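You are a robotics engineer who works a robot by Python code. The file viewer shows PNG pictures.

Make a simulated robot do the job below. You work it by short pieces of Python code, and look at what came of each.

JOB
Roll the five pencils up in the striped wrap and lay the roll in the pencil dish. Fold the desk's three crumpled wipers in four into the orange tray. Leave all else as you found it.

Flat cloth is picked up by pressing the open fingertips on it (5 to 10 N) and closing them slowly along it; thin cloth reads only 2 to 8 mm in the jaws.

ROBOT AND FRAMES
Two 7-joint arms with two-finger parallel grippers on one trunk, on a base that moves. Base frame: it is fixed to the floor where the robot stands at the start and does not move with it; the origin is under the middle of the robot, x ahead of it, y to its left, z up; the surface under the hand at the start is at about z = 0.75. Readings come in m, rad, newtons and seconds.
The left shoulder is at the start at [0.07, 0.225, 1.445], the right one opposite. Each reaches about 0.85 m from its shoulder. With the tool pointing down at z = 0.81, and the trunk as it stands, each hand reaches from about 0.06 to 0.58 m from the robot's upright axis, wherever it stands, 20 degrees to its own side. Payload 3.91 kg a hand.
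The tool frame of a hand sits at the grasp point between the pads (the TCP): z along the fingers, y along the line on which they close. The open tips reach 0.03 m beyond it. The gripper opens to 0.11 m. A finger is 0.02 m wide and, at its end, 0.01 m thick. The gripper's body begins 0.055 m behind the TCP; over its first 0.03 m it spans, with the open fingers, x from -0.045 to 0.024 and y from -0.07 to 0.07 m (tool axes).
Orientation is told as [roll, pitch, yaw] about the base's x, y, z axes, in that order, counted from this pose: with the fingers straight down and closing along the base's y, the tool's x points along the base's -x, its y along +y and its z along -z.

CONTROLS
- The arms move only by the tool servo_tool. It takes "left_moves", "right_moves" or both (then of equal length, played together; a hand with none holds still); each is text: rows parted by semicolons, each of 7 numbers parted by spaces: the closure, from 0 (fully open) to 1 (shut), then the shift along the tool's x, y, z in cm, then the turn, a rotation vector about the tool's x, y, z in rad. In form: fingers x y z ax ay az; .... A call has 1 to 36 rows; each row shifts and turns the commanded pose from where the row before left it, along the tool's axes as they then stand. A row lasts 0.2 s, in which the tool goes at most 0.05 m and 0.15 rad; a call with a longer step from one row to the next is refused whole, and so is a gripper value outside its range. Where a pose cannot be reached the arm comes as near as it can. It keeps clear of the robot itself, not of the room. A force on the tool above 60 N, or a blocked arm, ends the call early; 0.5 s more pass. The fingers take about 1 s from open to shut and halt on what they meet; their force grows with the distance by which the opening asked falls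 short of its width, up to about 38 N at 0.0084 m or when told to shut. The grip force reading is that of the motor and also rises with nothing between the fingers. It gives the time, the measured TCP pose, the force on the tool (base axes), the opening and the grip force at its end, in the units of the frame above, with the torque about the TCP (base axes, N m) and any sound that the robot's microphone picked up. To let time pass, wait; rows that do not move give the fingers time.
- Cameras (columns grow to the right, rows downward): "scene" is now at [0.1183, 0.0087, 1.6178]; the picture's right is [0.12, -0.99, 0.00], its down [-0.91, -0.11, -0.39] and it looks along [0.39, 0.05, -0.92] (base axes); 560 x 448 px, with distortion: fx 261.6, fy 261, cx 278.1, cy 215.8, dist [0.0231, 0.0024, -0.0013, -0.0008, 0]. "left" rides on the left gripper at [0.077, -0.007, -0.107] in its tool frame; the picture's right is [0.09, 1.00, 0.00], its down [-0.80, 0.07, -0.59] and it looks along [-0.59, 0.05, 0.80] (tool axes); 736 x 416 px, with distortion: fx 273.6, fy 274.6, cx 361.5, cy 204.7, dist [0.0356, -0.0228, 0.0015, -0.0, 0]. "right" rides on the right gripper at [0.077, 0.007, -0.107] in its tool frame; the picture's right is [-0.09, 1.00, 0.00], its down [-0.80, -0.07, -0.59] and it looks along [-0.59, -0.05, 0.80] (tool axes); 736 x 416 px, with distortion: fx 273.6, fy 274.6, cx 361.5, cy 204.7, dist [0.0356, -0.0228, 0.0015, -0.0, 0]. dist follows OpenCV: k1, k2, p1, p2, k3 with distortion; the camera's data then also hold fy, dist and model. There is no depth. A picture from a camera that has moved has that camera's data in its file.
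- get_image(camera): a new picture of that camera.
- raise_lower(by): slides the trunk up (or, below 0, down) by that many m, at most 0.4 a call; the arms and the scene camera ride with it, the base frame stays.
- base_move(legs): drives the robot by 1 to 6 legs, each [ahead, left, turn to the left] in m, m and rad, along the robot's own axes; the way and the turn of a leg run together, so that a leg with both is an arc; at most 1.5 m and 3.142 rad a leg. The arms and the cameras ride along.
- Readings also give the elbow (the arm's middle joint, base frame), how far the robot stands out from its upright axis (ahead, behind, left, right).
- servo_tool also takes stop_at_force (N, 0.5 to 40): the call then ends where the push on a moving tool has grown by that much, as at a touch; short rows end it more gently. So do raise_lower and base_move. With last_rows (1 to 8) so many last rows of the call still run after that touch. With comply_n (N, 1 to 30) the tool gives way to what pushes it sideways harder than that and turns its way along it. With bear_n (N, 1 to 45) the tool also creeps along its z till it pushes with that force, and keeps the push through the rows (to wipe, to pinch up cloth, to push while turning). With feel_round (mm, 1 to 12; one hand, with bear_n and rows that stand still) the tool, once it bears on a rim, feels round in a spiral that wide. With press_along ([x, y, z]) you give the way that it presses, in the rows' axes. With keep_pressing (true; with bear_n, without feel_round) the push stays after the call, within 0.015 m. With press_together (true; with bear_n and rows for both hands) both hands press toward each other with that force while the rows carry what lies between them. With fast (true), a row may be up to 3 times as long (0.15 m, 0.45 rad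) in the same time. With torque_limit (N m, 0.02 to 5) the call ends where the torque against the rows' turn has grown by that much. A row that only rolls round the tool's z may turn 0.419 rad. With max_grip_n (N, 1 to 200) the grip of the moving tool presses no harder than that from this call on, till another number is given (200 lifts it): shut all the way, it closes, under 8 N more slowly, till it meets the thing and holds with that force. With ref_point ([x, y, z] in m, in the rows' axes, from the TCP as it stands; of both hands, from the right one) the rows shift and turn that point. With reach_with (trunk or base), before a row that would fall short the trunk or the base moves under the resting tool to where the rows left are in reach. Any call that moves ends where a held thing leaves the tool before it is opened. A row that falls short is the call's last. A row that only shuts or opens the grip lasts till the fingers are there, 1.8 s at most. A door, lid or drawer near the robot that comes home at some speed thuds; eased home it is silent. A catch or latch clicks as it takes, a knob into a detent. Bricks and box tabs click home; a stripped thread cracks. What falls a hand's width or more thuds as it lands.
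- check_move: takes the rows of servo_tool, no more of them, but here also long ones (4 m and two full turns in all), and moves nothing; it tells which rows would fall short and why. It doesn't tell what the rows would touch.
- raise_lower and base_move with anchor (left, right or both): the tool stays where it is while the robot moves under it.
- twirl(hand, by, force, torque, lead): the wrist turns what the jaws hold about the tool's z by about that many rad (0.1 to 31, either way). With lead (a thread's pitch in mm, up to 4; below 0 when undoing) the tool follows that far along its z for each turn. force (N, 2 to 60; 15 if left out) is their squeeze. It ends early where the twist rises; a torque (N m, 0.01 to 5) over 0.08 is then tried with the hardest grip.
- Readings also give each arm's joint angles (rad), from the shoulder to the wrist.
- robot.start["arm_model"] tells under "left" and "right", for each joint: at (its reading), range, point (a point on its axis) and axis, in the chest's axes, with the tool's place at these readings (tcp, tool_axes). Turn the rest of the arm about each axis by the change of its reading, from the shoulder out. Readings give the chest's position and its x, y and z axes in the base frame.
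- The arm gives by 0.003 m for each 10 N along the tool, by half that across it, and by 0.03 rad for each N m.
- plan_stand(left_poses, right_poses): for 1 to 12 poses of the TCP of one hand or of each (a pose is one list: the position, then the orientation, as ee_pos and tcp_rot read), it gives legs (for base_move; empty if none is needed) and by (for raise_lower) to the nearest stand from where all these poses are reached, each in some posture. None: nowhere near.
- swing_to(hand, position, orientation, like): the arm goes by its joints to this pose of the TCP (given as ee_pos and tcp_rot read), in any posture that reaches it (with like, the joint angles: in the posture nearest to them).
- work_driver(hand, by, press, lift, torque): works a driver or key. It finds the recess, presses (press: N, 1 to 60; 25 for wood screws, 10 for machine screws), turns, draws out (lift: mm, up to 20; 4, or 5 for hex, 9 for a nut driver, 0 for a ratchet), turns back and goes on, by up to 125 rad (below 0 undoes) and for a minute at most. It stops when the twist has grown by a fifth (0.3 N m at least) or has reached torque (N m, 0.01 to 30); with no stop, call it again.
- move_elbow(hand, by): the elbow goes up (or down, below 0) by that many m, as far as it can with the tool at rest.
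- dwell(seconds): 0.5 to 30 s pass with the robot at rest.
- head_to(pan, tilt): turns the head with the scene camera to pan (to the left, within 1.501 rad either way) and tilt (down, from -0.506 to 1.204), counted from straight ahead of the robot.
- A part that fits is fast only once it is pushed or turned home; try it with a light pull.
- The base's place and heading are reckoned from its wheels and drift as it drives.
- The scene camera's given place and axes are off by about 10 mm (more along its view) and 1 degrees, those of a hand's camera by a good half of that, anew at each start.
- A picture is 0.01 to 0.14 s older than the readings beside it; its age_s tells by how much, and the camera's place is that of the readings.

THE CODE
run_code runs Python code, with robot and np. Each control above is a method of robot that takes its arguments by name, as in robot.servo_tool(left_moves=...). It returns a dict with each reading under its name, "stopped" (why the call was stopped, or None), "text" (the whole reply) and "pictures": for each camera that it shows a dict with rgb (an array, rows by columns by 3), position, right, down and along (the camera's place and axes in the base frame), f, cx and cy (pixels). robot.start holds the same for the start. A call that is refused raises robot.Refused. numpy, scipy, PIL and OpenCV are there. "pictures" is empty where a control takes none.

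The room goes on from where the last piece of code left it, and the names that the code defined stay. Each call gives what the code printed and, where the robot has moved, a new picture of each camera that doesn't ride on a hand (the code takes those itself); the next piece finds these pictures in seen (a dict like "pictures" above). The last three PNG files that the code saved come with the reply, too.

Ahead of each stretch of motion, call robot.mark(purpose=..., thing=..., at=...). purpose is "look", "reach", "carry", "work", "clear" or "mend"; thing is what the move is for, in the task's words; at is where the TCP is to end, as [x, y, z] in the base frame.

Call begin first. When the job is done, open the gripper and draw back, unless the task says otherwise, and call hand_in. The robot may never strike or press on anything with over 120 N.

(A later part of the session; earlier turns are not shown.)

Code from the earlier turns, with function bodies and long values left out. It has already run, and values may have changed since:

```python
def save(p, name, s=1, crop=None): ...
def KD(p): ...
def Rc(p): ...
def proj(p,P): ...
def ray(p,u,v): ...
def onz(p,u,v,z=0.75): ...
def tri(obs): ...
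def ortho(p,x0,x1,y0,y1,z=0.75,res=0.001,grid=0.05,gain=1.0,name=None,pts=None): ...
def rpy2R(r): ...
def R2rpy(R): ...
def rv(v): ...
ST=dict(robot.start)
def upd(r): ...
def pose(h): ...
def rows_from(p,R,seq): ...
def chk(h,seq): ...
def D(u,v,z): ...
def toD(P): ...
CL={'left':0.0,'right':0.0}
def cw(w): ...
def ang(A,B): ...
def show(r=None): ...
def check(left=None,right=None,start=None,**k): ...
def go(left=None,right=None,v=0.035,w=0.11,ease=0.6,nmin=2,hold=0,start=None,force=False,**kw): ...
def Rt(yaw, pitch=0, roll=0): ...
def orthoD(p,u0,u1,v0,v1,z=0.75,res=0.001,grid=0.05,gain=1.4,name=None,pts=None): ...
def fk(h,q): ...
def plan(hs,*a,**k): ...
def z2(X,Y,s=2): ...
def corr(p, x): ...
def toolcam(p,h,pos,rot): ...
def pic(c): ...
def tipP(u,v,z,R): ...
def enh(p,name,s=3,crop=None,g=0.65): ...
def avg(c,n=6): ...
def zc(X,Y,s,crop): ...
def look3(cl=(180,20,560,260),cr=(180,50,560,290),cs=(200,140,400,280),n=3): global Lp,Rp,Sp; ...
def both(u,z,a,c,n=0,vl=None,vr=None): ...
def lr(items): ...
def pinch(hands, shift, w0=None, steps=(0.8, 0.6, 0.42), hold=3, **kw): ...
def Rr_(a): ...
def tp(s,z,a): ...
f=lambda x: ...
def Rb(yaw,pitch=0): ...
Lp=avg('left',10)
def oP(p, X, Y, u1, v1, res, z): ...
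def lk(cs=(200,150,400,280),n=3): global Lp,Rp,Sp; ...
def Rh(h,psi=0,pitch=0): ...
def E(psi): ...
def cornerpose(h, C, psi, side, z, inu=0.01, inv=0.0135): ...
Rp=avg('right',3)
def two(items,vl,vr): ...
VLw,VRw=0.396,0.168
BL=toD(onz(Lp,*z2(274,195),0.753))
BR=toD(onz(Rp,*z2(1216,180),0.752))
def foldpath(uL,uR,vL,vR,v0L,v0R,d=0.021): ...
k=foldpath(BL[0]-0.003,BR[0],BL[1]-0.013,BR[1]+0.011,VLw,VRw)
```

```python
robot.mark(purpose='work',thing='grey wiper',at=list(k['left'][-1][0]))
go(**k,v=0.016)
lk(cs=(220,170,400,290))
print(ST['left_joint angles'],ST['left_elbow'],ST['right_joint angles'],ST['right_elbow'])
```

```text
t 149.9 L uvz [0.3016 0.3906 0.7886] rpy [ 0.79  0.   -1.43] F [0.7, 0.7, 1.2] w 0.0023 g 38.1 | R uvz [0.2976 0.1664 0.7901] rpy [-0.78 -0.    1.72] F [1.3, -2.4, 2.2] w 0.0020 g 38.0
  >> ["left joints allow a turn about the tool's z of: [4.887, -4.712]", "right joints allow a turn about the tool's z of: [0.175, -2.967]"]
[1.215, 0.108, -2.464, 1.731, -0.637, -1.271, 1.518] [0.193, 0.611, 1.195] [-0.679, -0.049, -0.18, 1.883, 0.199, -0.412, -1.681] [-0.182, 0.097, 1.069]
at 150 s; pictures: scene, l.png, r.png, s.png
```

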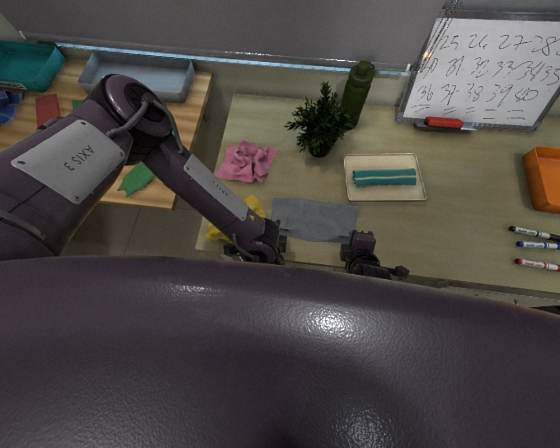

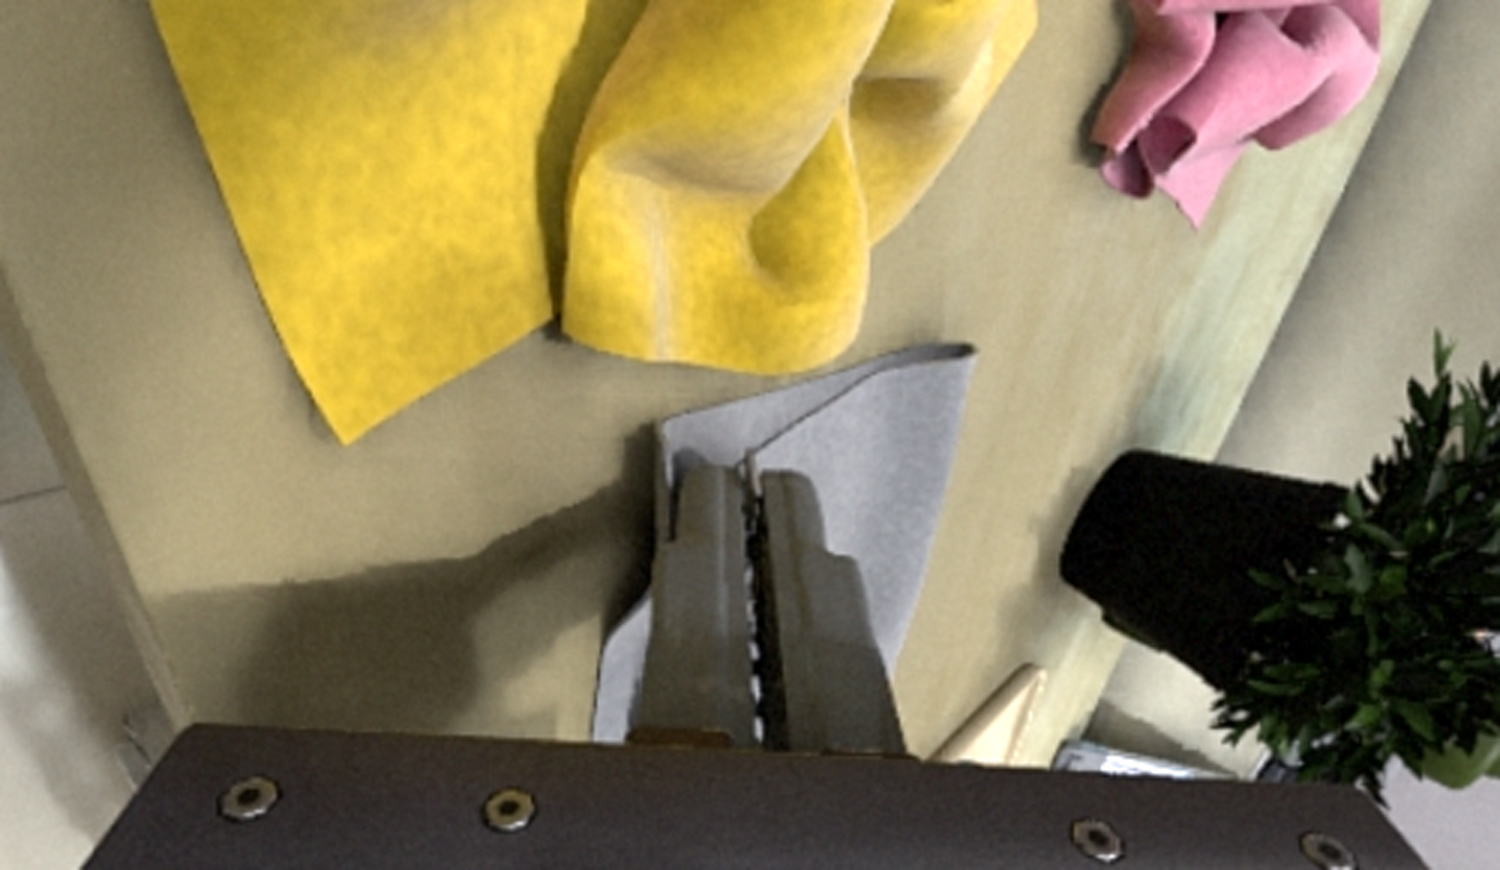

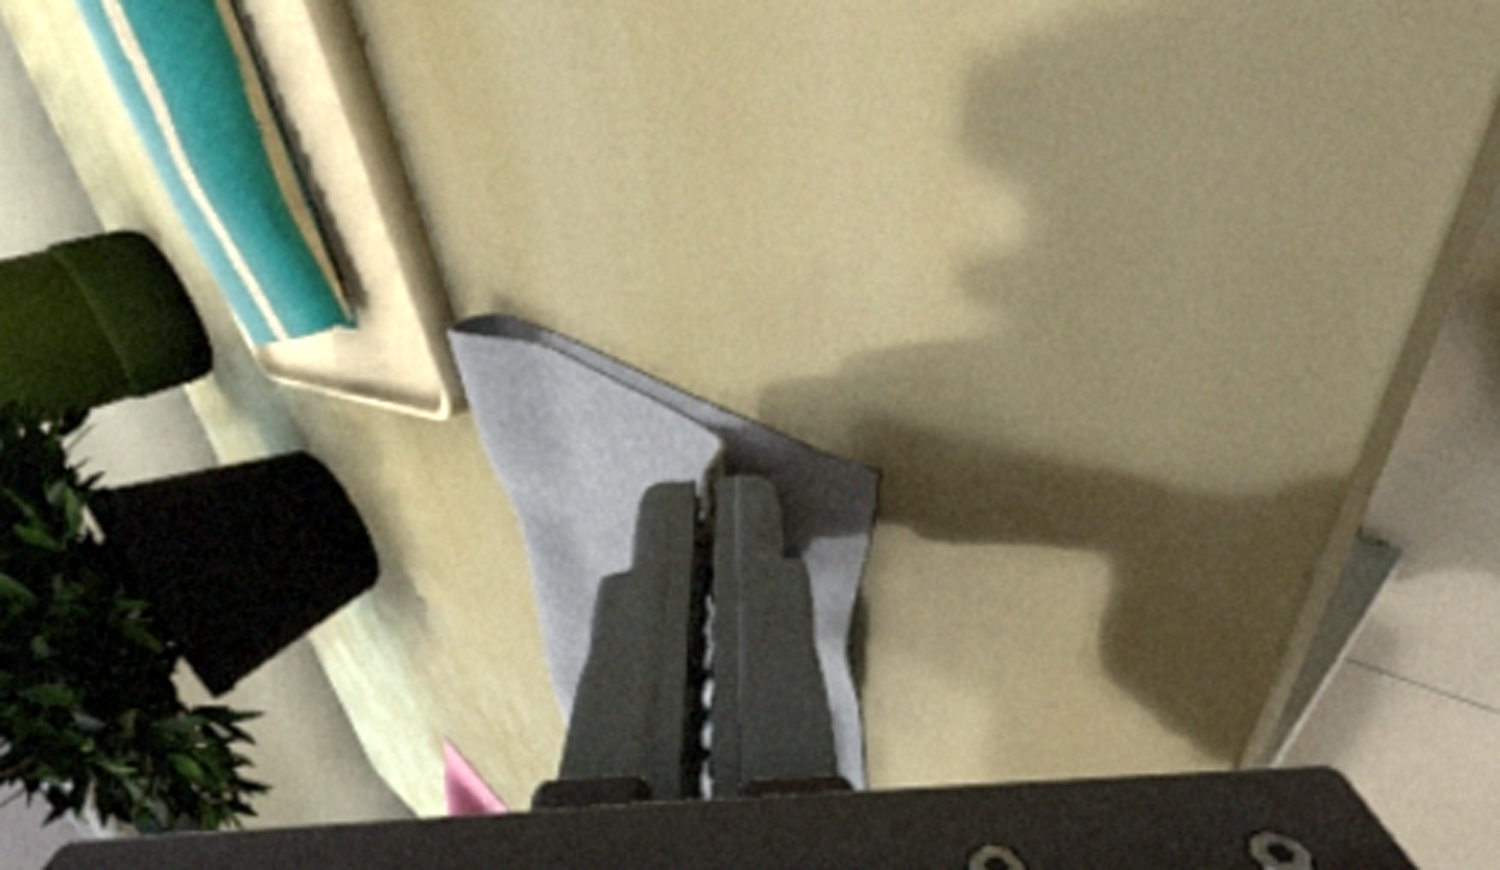

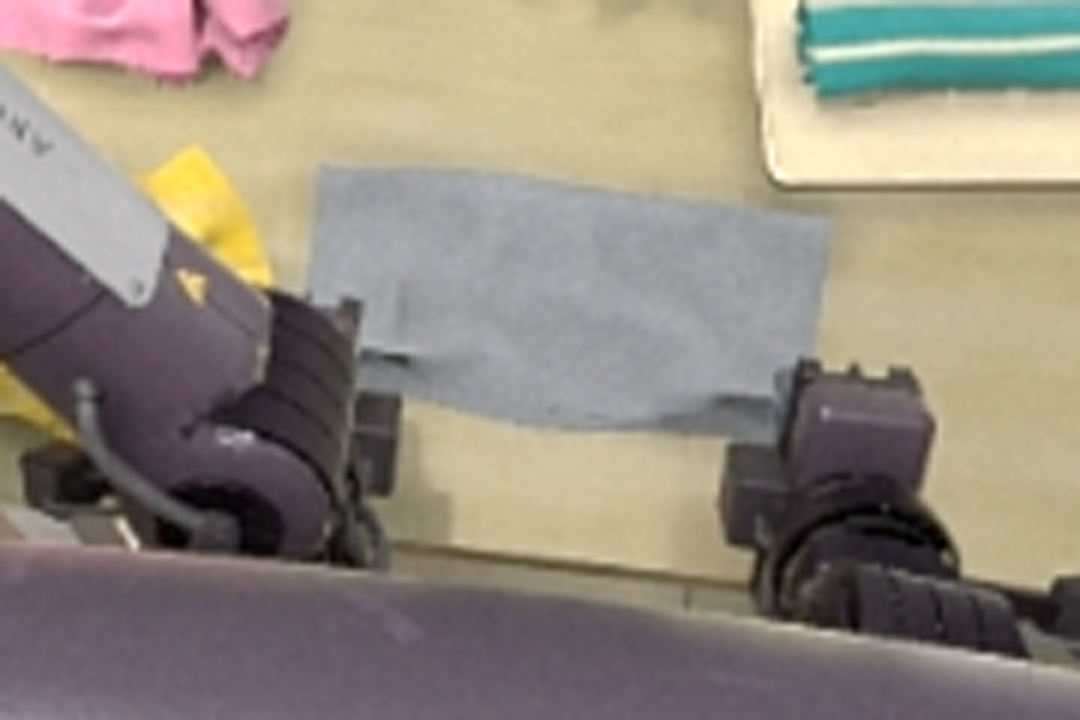

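```python
robot.mark(purpose='clear',thing='grey wiper',at=list(D(0.30,0.46,0.90)))
go(left=[(None,None,cw(0.018))],right=[(None,None,cw(0.018))],nmin=1,ease=0)
pl,_=pose('left');pr,_=pose('right')
l=[(pl+D(-0.024,0,0.005),None,None,2.5),(D(0.285,0.41,0.84),Rh('left',0,-28),cw(0.04)),(D(0.32,0.47,0.905),Rh('left',0,-8),cw(0.05))]
r=[(pr+D(-0.024,0,0.005),None,None,2.5),(D(0.29,0.185,0.835),Rh('right',-22,-28),cw(0.03)),(D(0.345,0.27,0.85),Rt(0),cw(0.046))]
print(check(left=l,right=r,v=0.025))
robot.mark(purpose='reach',thing='grey wiper',at=list(D(0.362,0.279,0.784)))
go(left=l,right=r,v=0.025,w=0.13)
lk(cs=(220,170,400,290)); orthoD(Rp,0.25,0.47,0.10,0.46,z=0.754,res=0.0003,grid=0.02,name='r.png')
print(ST['left_joint angles'],ST['left_elbow'],ST['right_joint angles'],ST['right_elbow'])
```

```text
t 150.8 L uvz [0.3025 0.3907 0.789 ] rpy [ 0.79  0.   -1.43] F [-0.2, 0.8, 0.8] w 0.0185 g 0.0 | R uvz [0.2981 0.1669 0.79  ] rpy [-0.78 -0.    1.72] F [2.9, -1.3, 0.5] w 0.0182 g 0.1
  >> ["left joints allow a turn about the tool's z of: [4.887, -4.712]", "right joints allow a turn about the tool's z of: [0.175, -2.967]"]
[19 rows] right hand would fall short: row 11, 12, 13, 14, 15, 16, 17, 18, 19 (row 11: the arm would meet the robot's body; short by 0.008 m and 0.105 rad; another posture of the arm reaches the last pose; with reach_with the robot looks for a place from which the rows are in reach)
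Traceback (most recent call last):
  File "code53", line 9, in <module>
    go(left=l,right=r,v=0.025,w=0.13)
    ~~^^^^^^^^^^^^^^^^^^^^^^^^^^^^^^^
  File "code4", line 68, in go
    if 'short' in t: raise RuntimeError(t)
                     ^^^^^^^^^^^^^^^^^^^^^
RuntimeError: right hand would fall short: row 11, 12, 13, 14, 15, 16, 17, 18, 19 (row 11: the arm would meet the robot's body; short by 0.006 m and 0.087 rad; another posture of the arm reaches the last pose; with reach_with the robot looks for a place from which the rows are in reach)
at 151 s; pictures: scene
```

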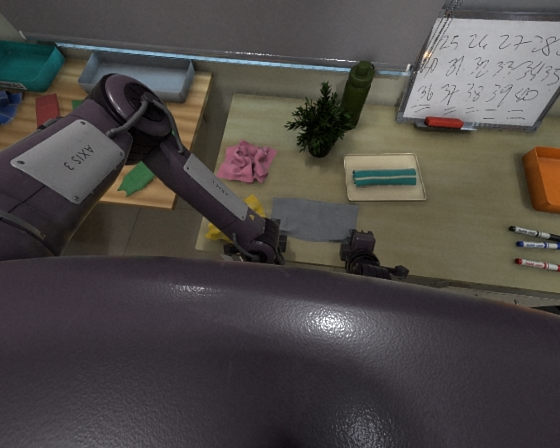

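```python
def first(cands,**k):
    for i,c in enumerate(cands):
        t=check(**c,**k)
        if 'short' not in t: print('candidate',i,t); return c
        print(i,t[:170].replace('\n',' | '))
    raise RuntimeError('none fits')
c=[]
for (u,v,z,ps,pi) in ((0.30,0.175,0.835,-10,-22),(0.31,0.18,0.84,0,-18),(0.32,0.19,0.84,-15,-10),(0.33,0.2,0.845,-30,-5)):
    c.append(dict(left=l,right=[r[0],(D(u,v,z),Rh('right',ps,pi),cw(0.03)),r[2]]))
k=first(c,v=0.025,w=0.13)
go(**k,v=0.025,w=0.13)
lk(cs=(220,170,400,290)); orthoD(Rp,0.25,0.47,0.10,0.46,z=0.754,res=0.0003,grid=0.02,name='r.png')
print(ST['left_joint angles'],ST['left_elbow'],ST['right_joint angles'],ST['right_elbow'])
```

```text
candidate 0 [21 rows] every row is in reach
t 158.2 L uvz [0.3197 0.4707 0.9048] rpy [ 0.14  0.   -1.42] F [0.0, -0.4, 0.2] w 0.0495 g 0.1 | R uvz [0.3452 0.2705 0.8502] rpy [-0.   -0.    0.15] F [1.0, -0.8, 0.5] w 0.0449 g 0.0
  >> ["left joints allow a turn about the tool's z of: [4.538, -1.745]", "right joints allow a turn about the tool's z of: [3.491, 0.0]"]
[1.564, 0.649, -2.105, 2.033, -1.047, -0.377, 1.318] [0.145, 0.753, 1.302] [0.003, 0.044, -0.541, 1.723, 0.271, -1.702, 0.278] [0.01, 0.105, 1.014]
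at 158 s; pictures: scene, l.png, s.png, r.png
```

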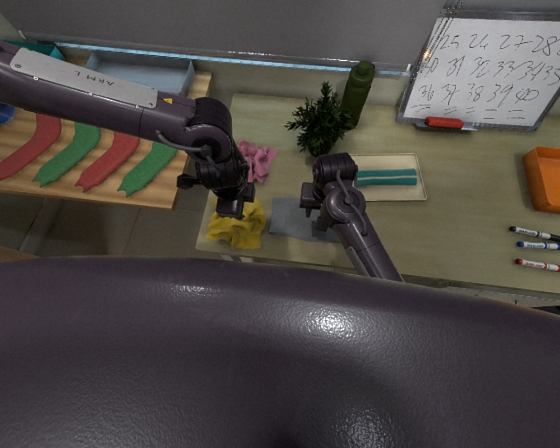

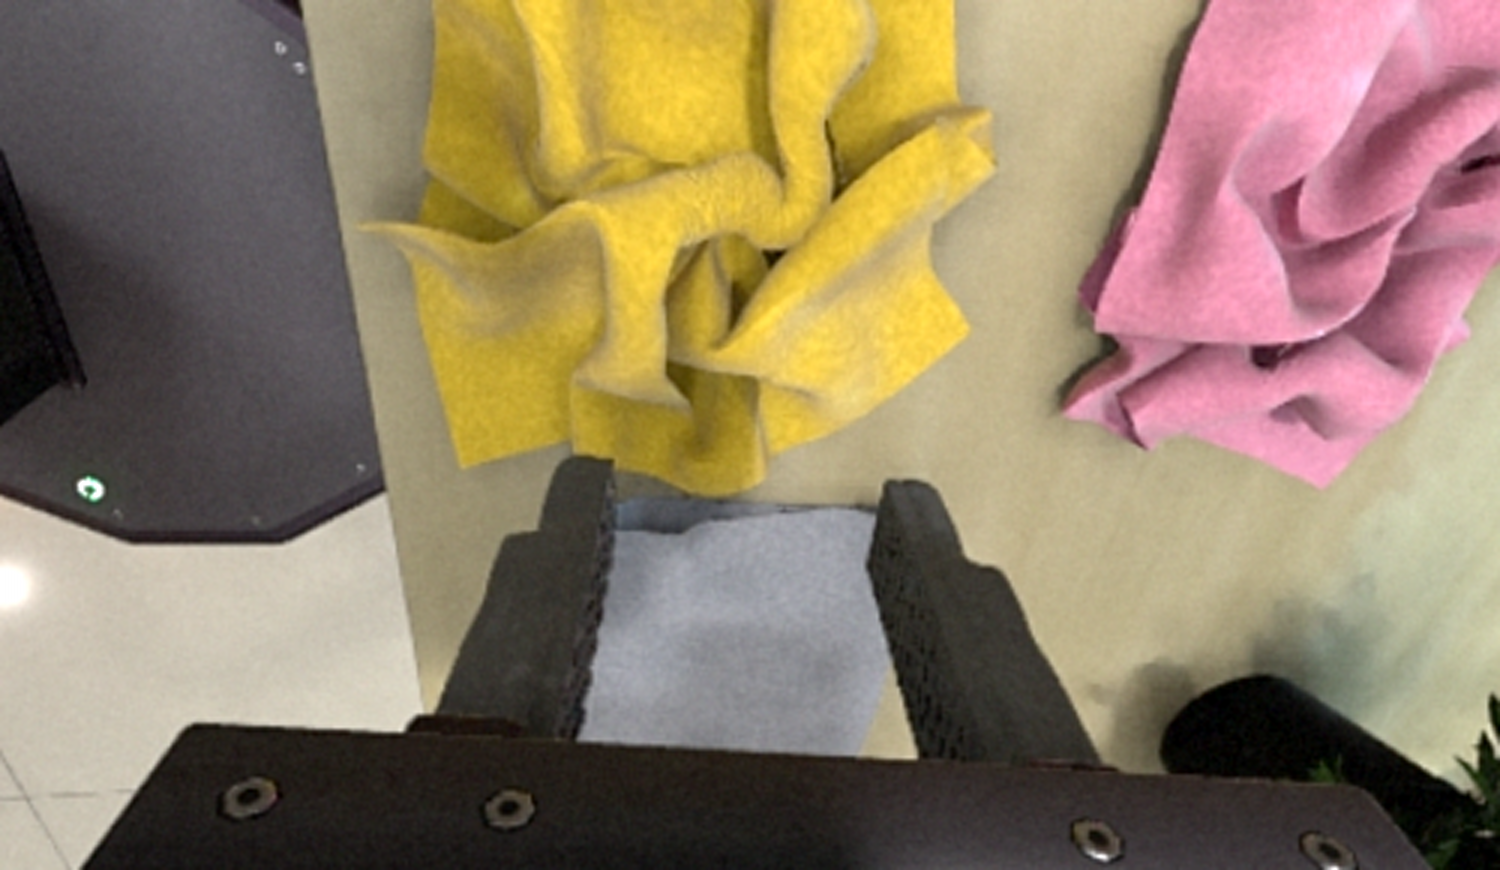

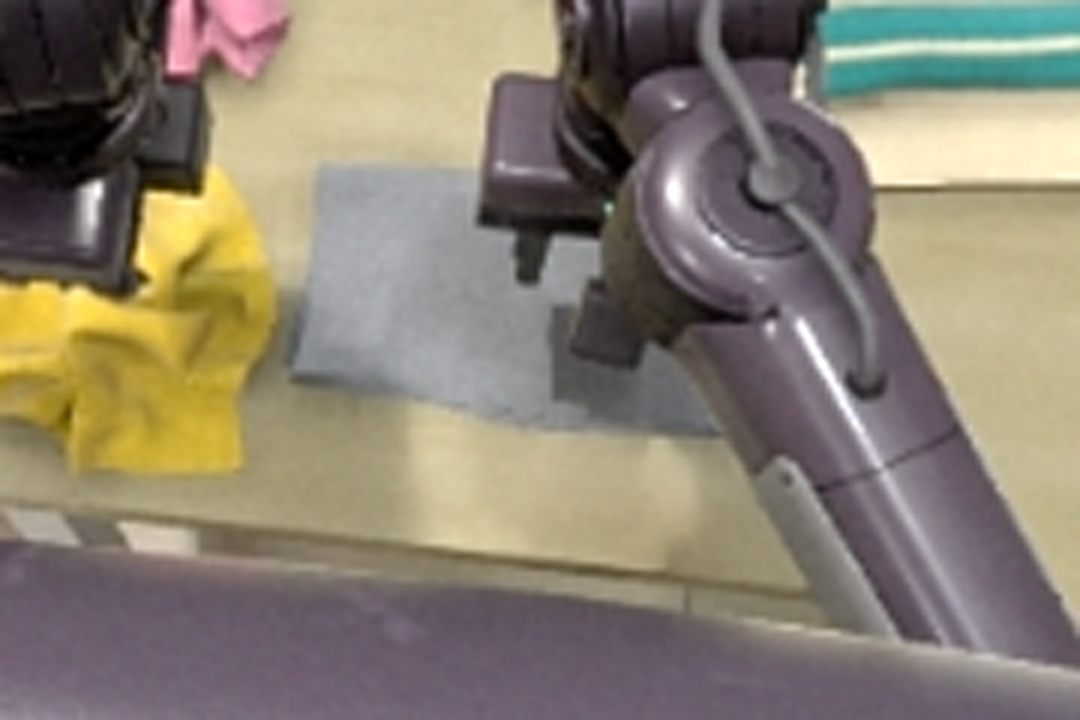

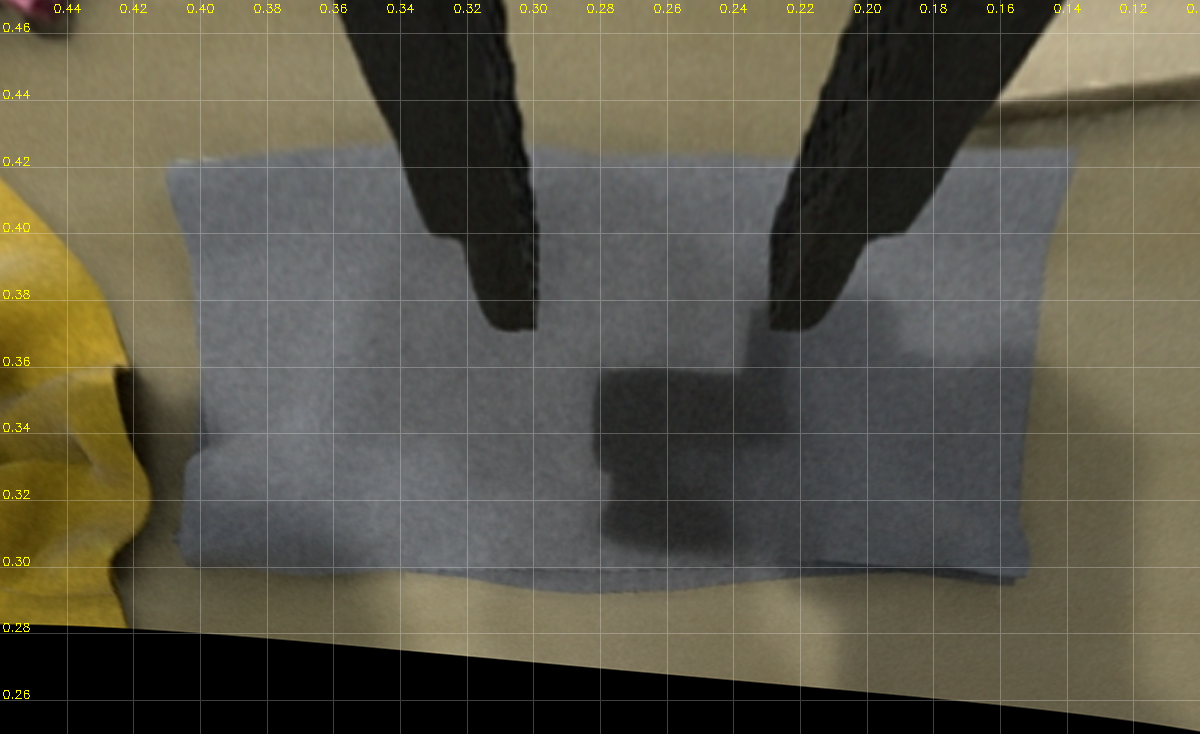

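```python
Rm=Rt(-1)
go(right=[(D(0.359,0.2765,0.795),Rm,None),(D(0.359,0.2765,0.7805),Rm,None,4)],v=0.016,ease=0.8,hold=2)
def midpinch(h,w0=0.046,n=6,F=8):
    cs=[cw(w0*(1-i/n)) for i in range(1,n)]+[1.0,1.0]
    r=upd(robot.servo_tool(**{h+'_moves':'; '.join('%.3f 0 0 0 0 0 0'%c for c in cs)},bear_n=F)); CL[h]=1.0; show(r)
midpinch('right')
lk(cs=(220,170,400,290)); enh(Rp,'r.png',2,g=0.85)
```

```text
t 160.2 L uvz [0.3196 0.4708 0.9047] rpy [ 0.14  0.   -1.42] F [0.0, -0.4, 0.1] w 0.0495 g 0.1 | R uvz [0.3591 0.2766 0.7817] rpy [0.   0.   0.13] F [-1.0, -2.2, 4.1] w 0.0449 g 0.1
  >> ["right joints allow a turn about the tool's z of: [1.396, -6.109]"]
t 167.8 L uvz [0.3196 0.4709 0.9048] rpy [ 0.14  0.   -1.42] F [-0.1, -0.3, 0.2] w 0.0495 g 0.0 | R uvz [0.3601 0.2771 0.7817] rpy [ 0.   -0.    0.13] F [1.8, -2.1, 8.2] w 0.0073 g 4.9
  >> ["right joints allow a turn about the tool's z of: [1.222, -6.109]"]
at 168 s; pictures: scene, l.png, s.png, r.png
```

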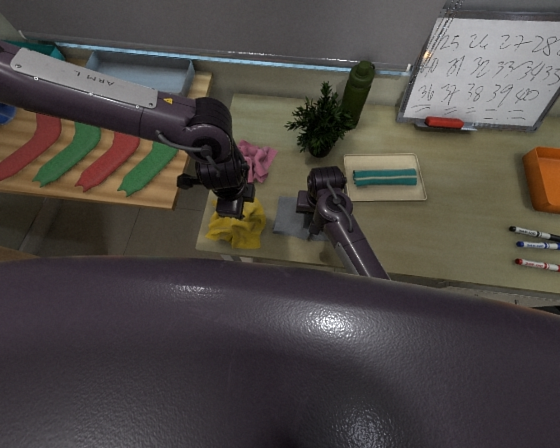

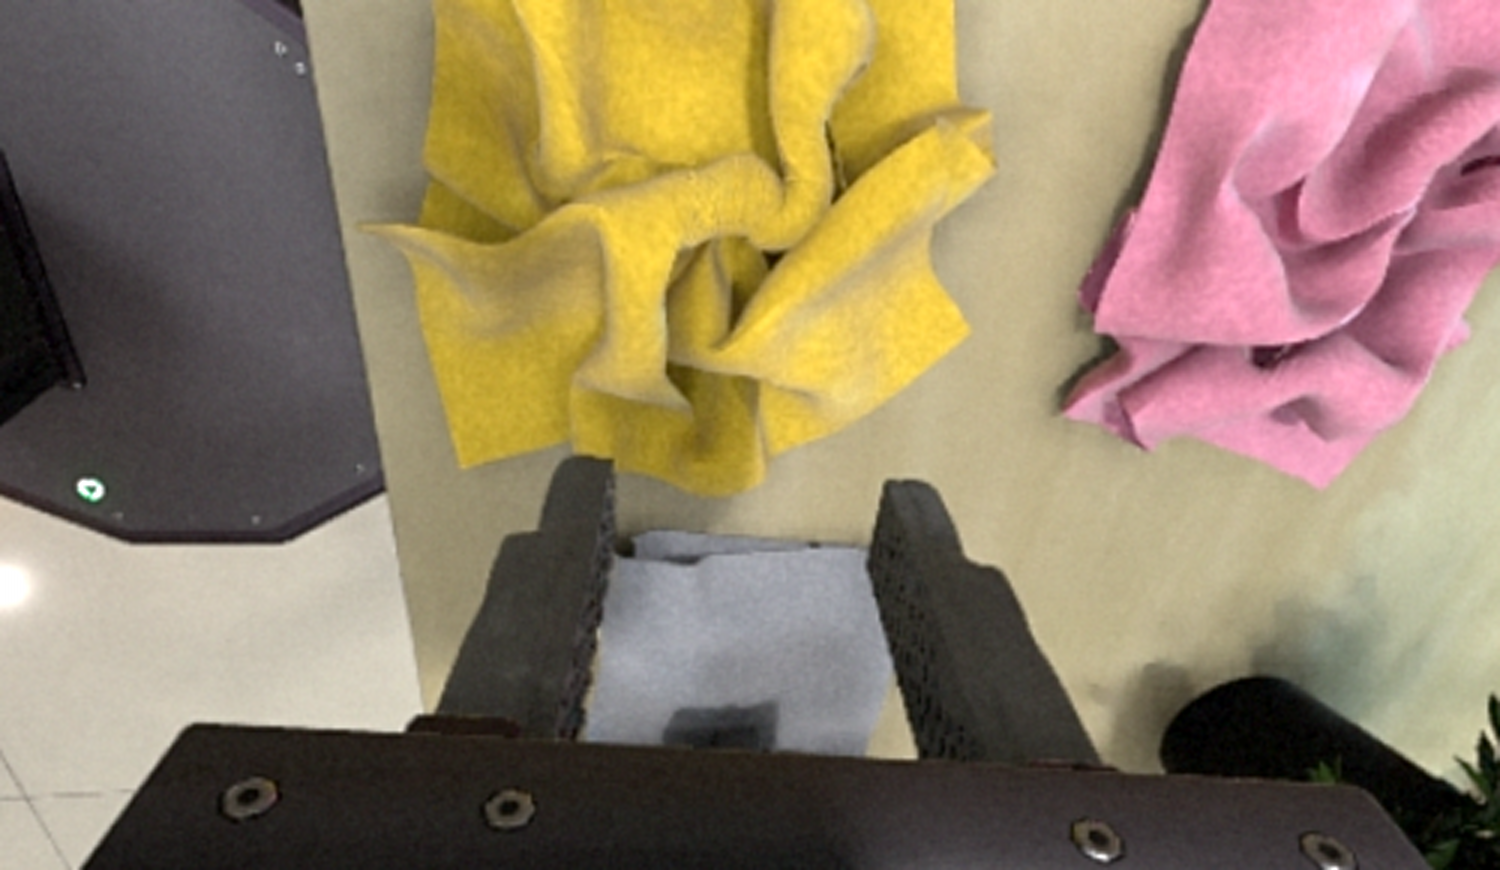

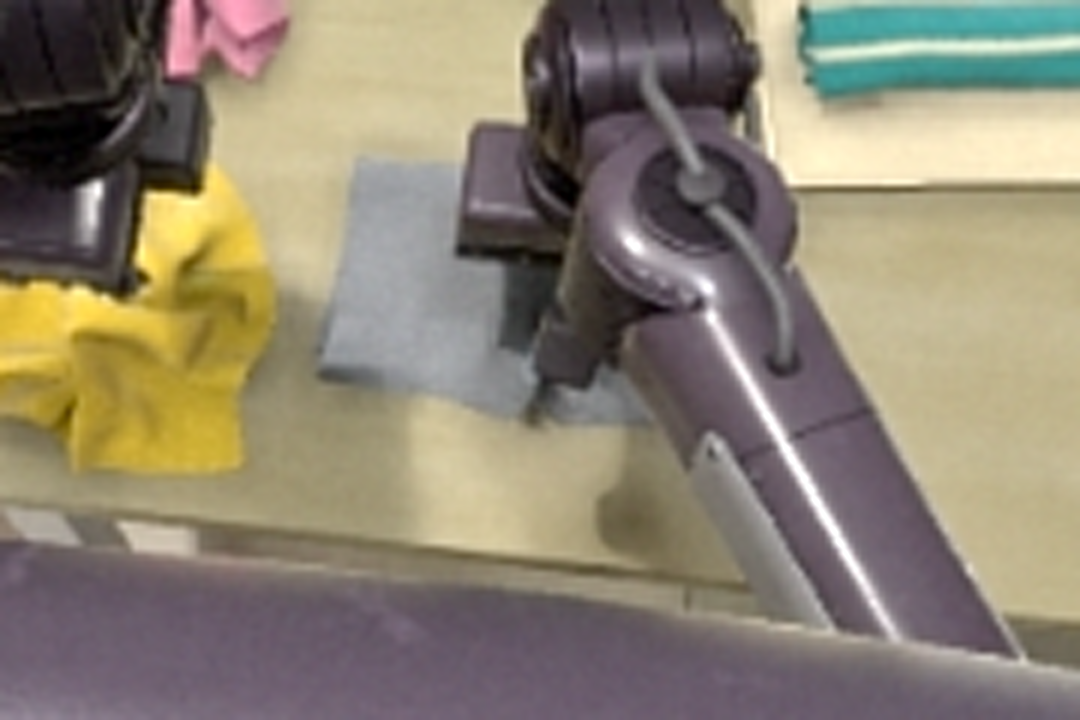

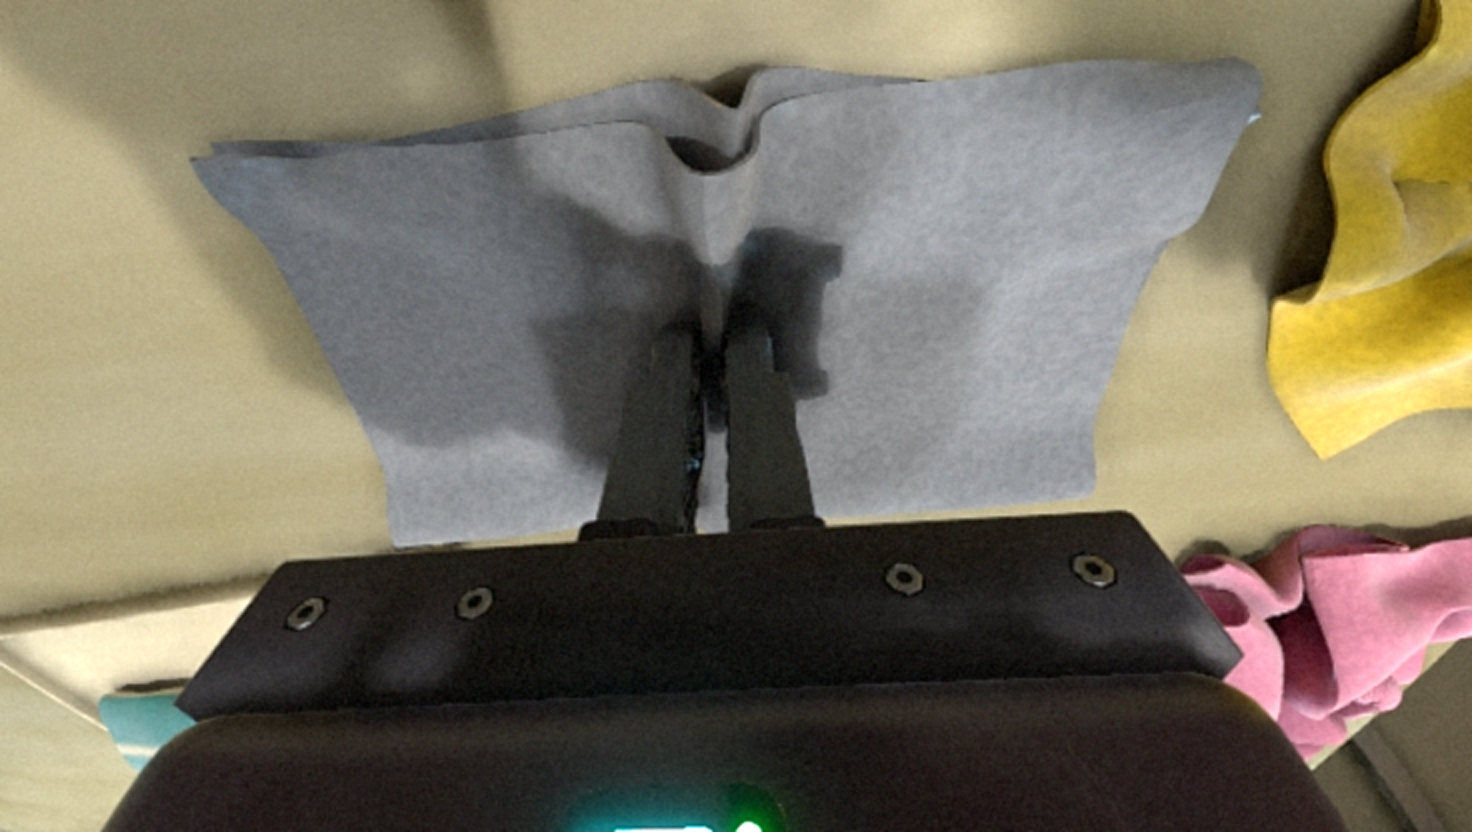

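```python
robot.mark(purpose='work',thing='grey wiper',at=list(D(0.36,0.277,0.815)))
go(right=[(D(0.360,0.277,0.786),None,1.0,4),(D(0.360,0.277,0.817),None,1.0,5)],ease=0.5)
lk(cs=(220,170,400,290)); enh(Rp,'r.png',2,g=0.85)
```

```text
t 170.5 L uvz [0.3197 0.4708 0.9048] rpy [ 0.14  0.   -1.42] F [-0.1, -0.3, 0.2] w 0.0495 g 0.0 | R uvz [0.359  0.2763 0.8133] rpy [0.   0.   0.14] F [1.7, -0.4, -0.3] w 0.0033 g 36.0
  >> ["right joints allow a turn about the tool's z of: [2.269, -4.712]"]
at 171 s; pictures: scene, l.png, s.png, r.png
```

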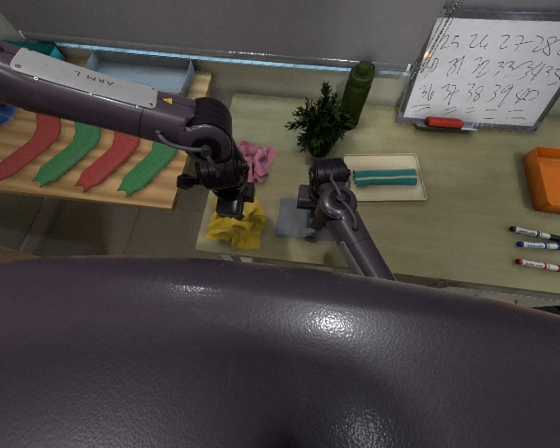

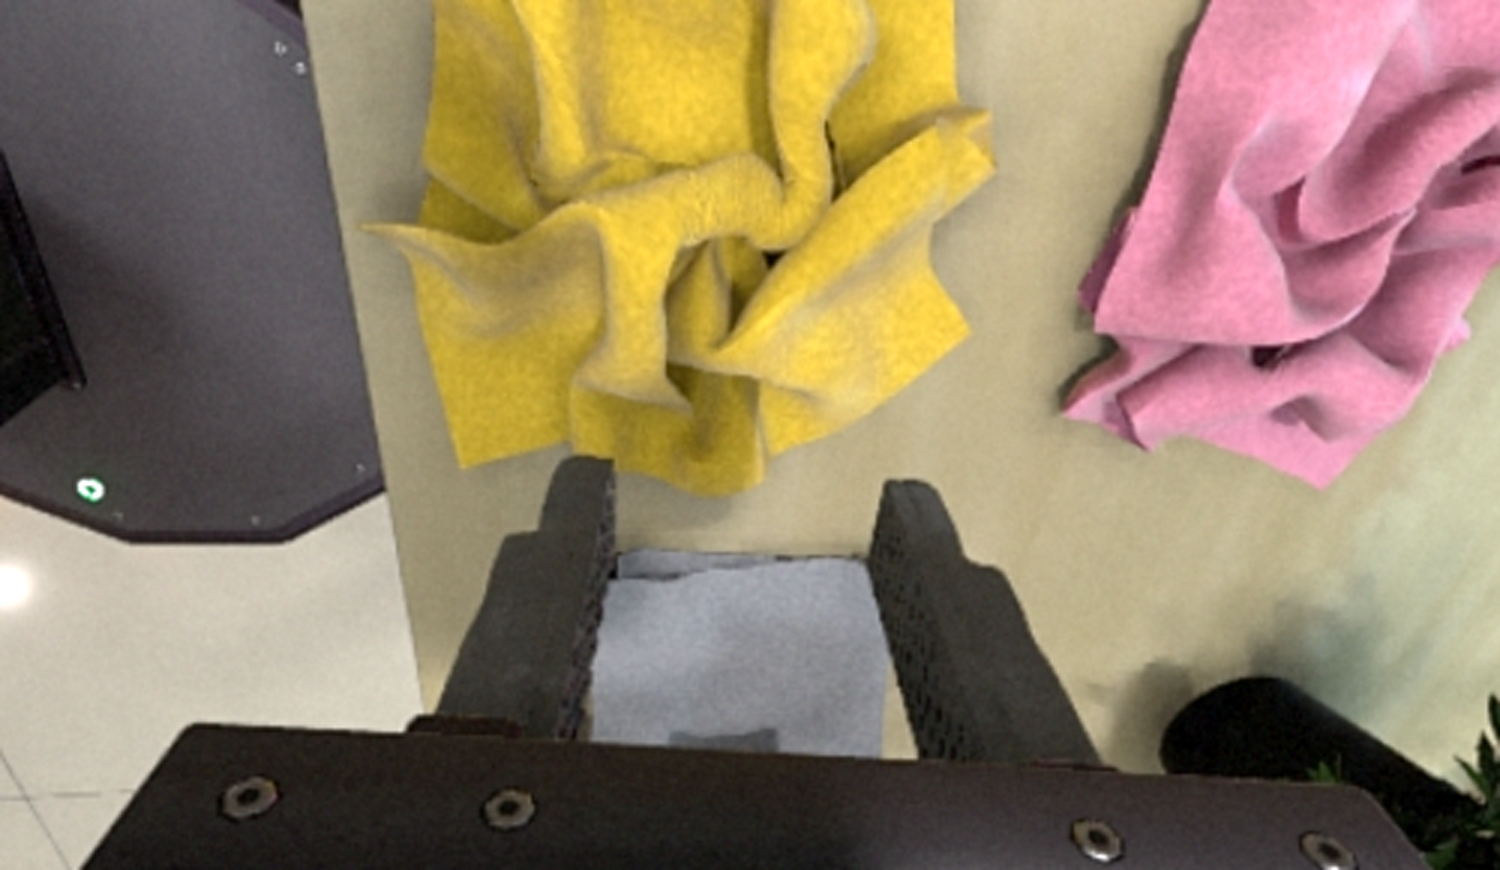

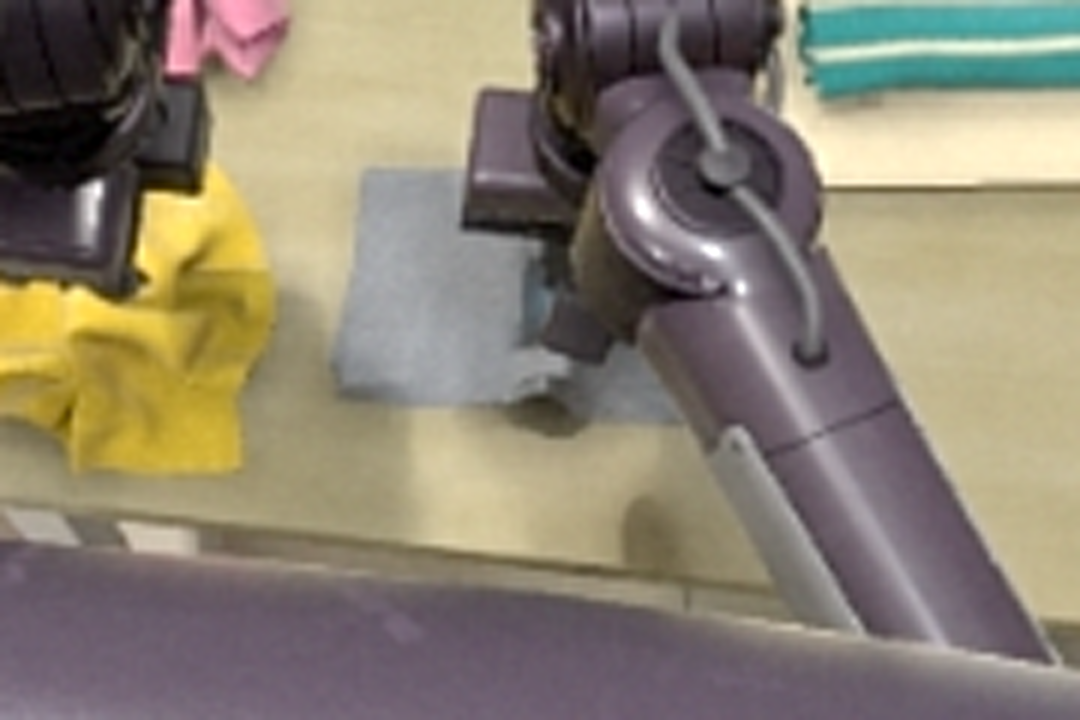

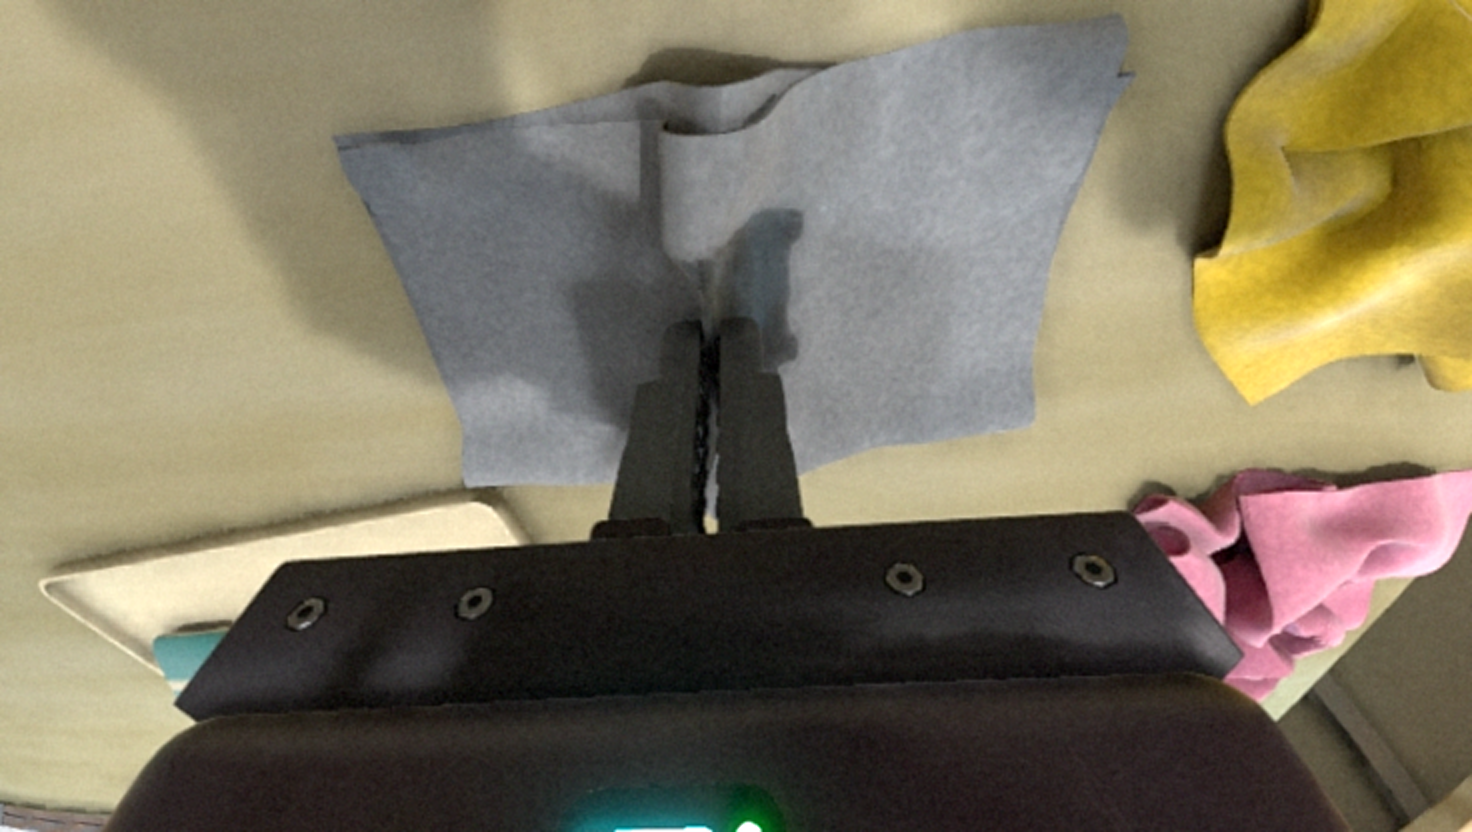

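```python
c=[dict(right=[(D(0.362,0.272,0.875),Rt(3),None),(D(u-0.02,0.235,0.925),Rh('right',-50,pi/2),None),(D(u,0.17,0.955),Rh('right',0,pi),None)]) for u,pi in((0.43,-12),(0.45,-15),(0.41,-18),(0.45,-22))]
k=first(c,v=0.025)
robot.mark(purpose='carry',thing='grey wiper',at=list(D(0.53,-0.452,0.795)))
go(**k,v=0.025)
lk(cs=(280,130,460,280)); enh(Rp,'r.png',2,g=0.85); enh(Lp,'l.png',2,g=0.85)
```

```text
0 [17 rows] right hand would fall short: row 6, 7, 8, 9, 10, 11, 12, 13, 14, 15, 16, 17 (row 6: the arm would meet the robot's body; short by 0.017 m and 0.122 rad; another
1 [17 rows] right hand would fall short: row 6, 7, 8, 9, 10, 11, 12, 13, 14, 15, 16, 17 (row 6: the arm would meet the robot's body; short by 0.02 m and 0.122 rad; another 
2 [17 rows] right hand would fall short: row 6, 7, 8, 9, 10, 11, 12, 13, 14, 15, 16, 17 (row 6: the arm would meet the robot's body; short by 0.014 m and 0.122 rad; another
3 [17 rows] right hand would fall short: row 6, 7, 8, 9, 10, 11, 12, 13, 14, 15, 16, 17 (row 6: the arm would meet the robot's body; short by 0.019 m and 0.122 rad; another
Traceback (most recent call last):
  File "code57", line 3, in <module>
    k=first(c,v=0.025)
  File "code54", line 7, in first
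    raise RuntimeError('none fits')
RuntimeError: none fits
at 171 s; pictures: scene
```

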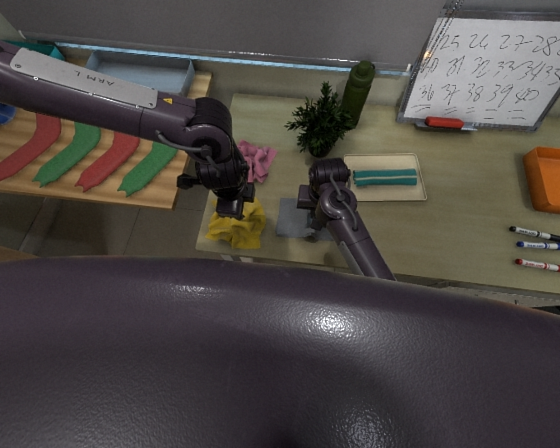

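```python
def Rq(yaw,pitch): return Rt(yaw,pitch)
c=[]
for p1,p2,y2,u in ((-8,-15,30,0.43),(-12,-20,25,0.44),(-15,-25,25,0.45),(-15,-25,45,0.46),(-20,-30,30,0.46)):
    c.append(dict(right=[(tipP(0.366,0.27,0.845,Rq(3,p1)),Rq(3,p1),None),(tipP(u-0.025,0.23,0.895,Rq(y2,p2)),Rq(y2,p2),None),(tipP(u,0.17,0.925,Rq(90,-15)),Rq(90,-15),None)]))
k=first(c,v=0.025)
robot.mark(purpose='carry',thing='grey wiper',at=list(D(0.53,-0.452,0.795)))
go(**k,v=0.025)
lk(cs=(280,130,460,280)); enh(Rp,'r.png',2,g=0.85); enh(Lp,'l.png',2,g=0.85)
```

```text
0 [17 rows] right hand would fall short: row 8, 9, 10, 11, 12, 13, 14, 15, 16, 17 (row 8: the arm would meet the robot's body; short by 0.007 m and 0.07 rad; another postur
candidate 1 [17 rows] every row is in reach
t 174.2 L uvz [0.3198 0.4706 0.9047] rpy [ 0.14  0.   -1.42] F [0.1, -0.5, -0.1] w 0.0495 g 0.0 | R uvz [0.4325 0.1699 0.9537] rpy [-0.26  0.    1.72] F [1.4, -0.9, -0.2] w 0.0033 g 35.8
  >> ["right joints allow a turn about the tool's z of: [0.698, -0.873]"]
at 174 s; pictures: scene, s.png, r.png, l.png
```

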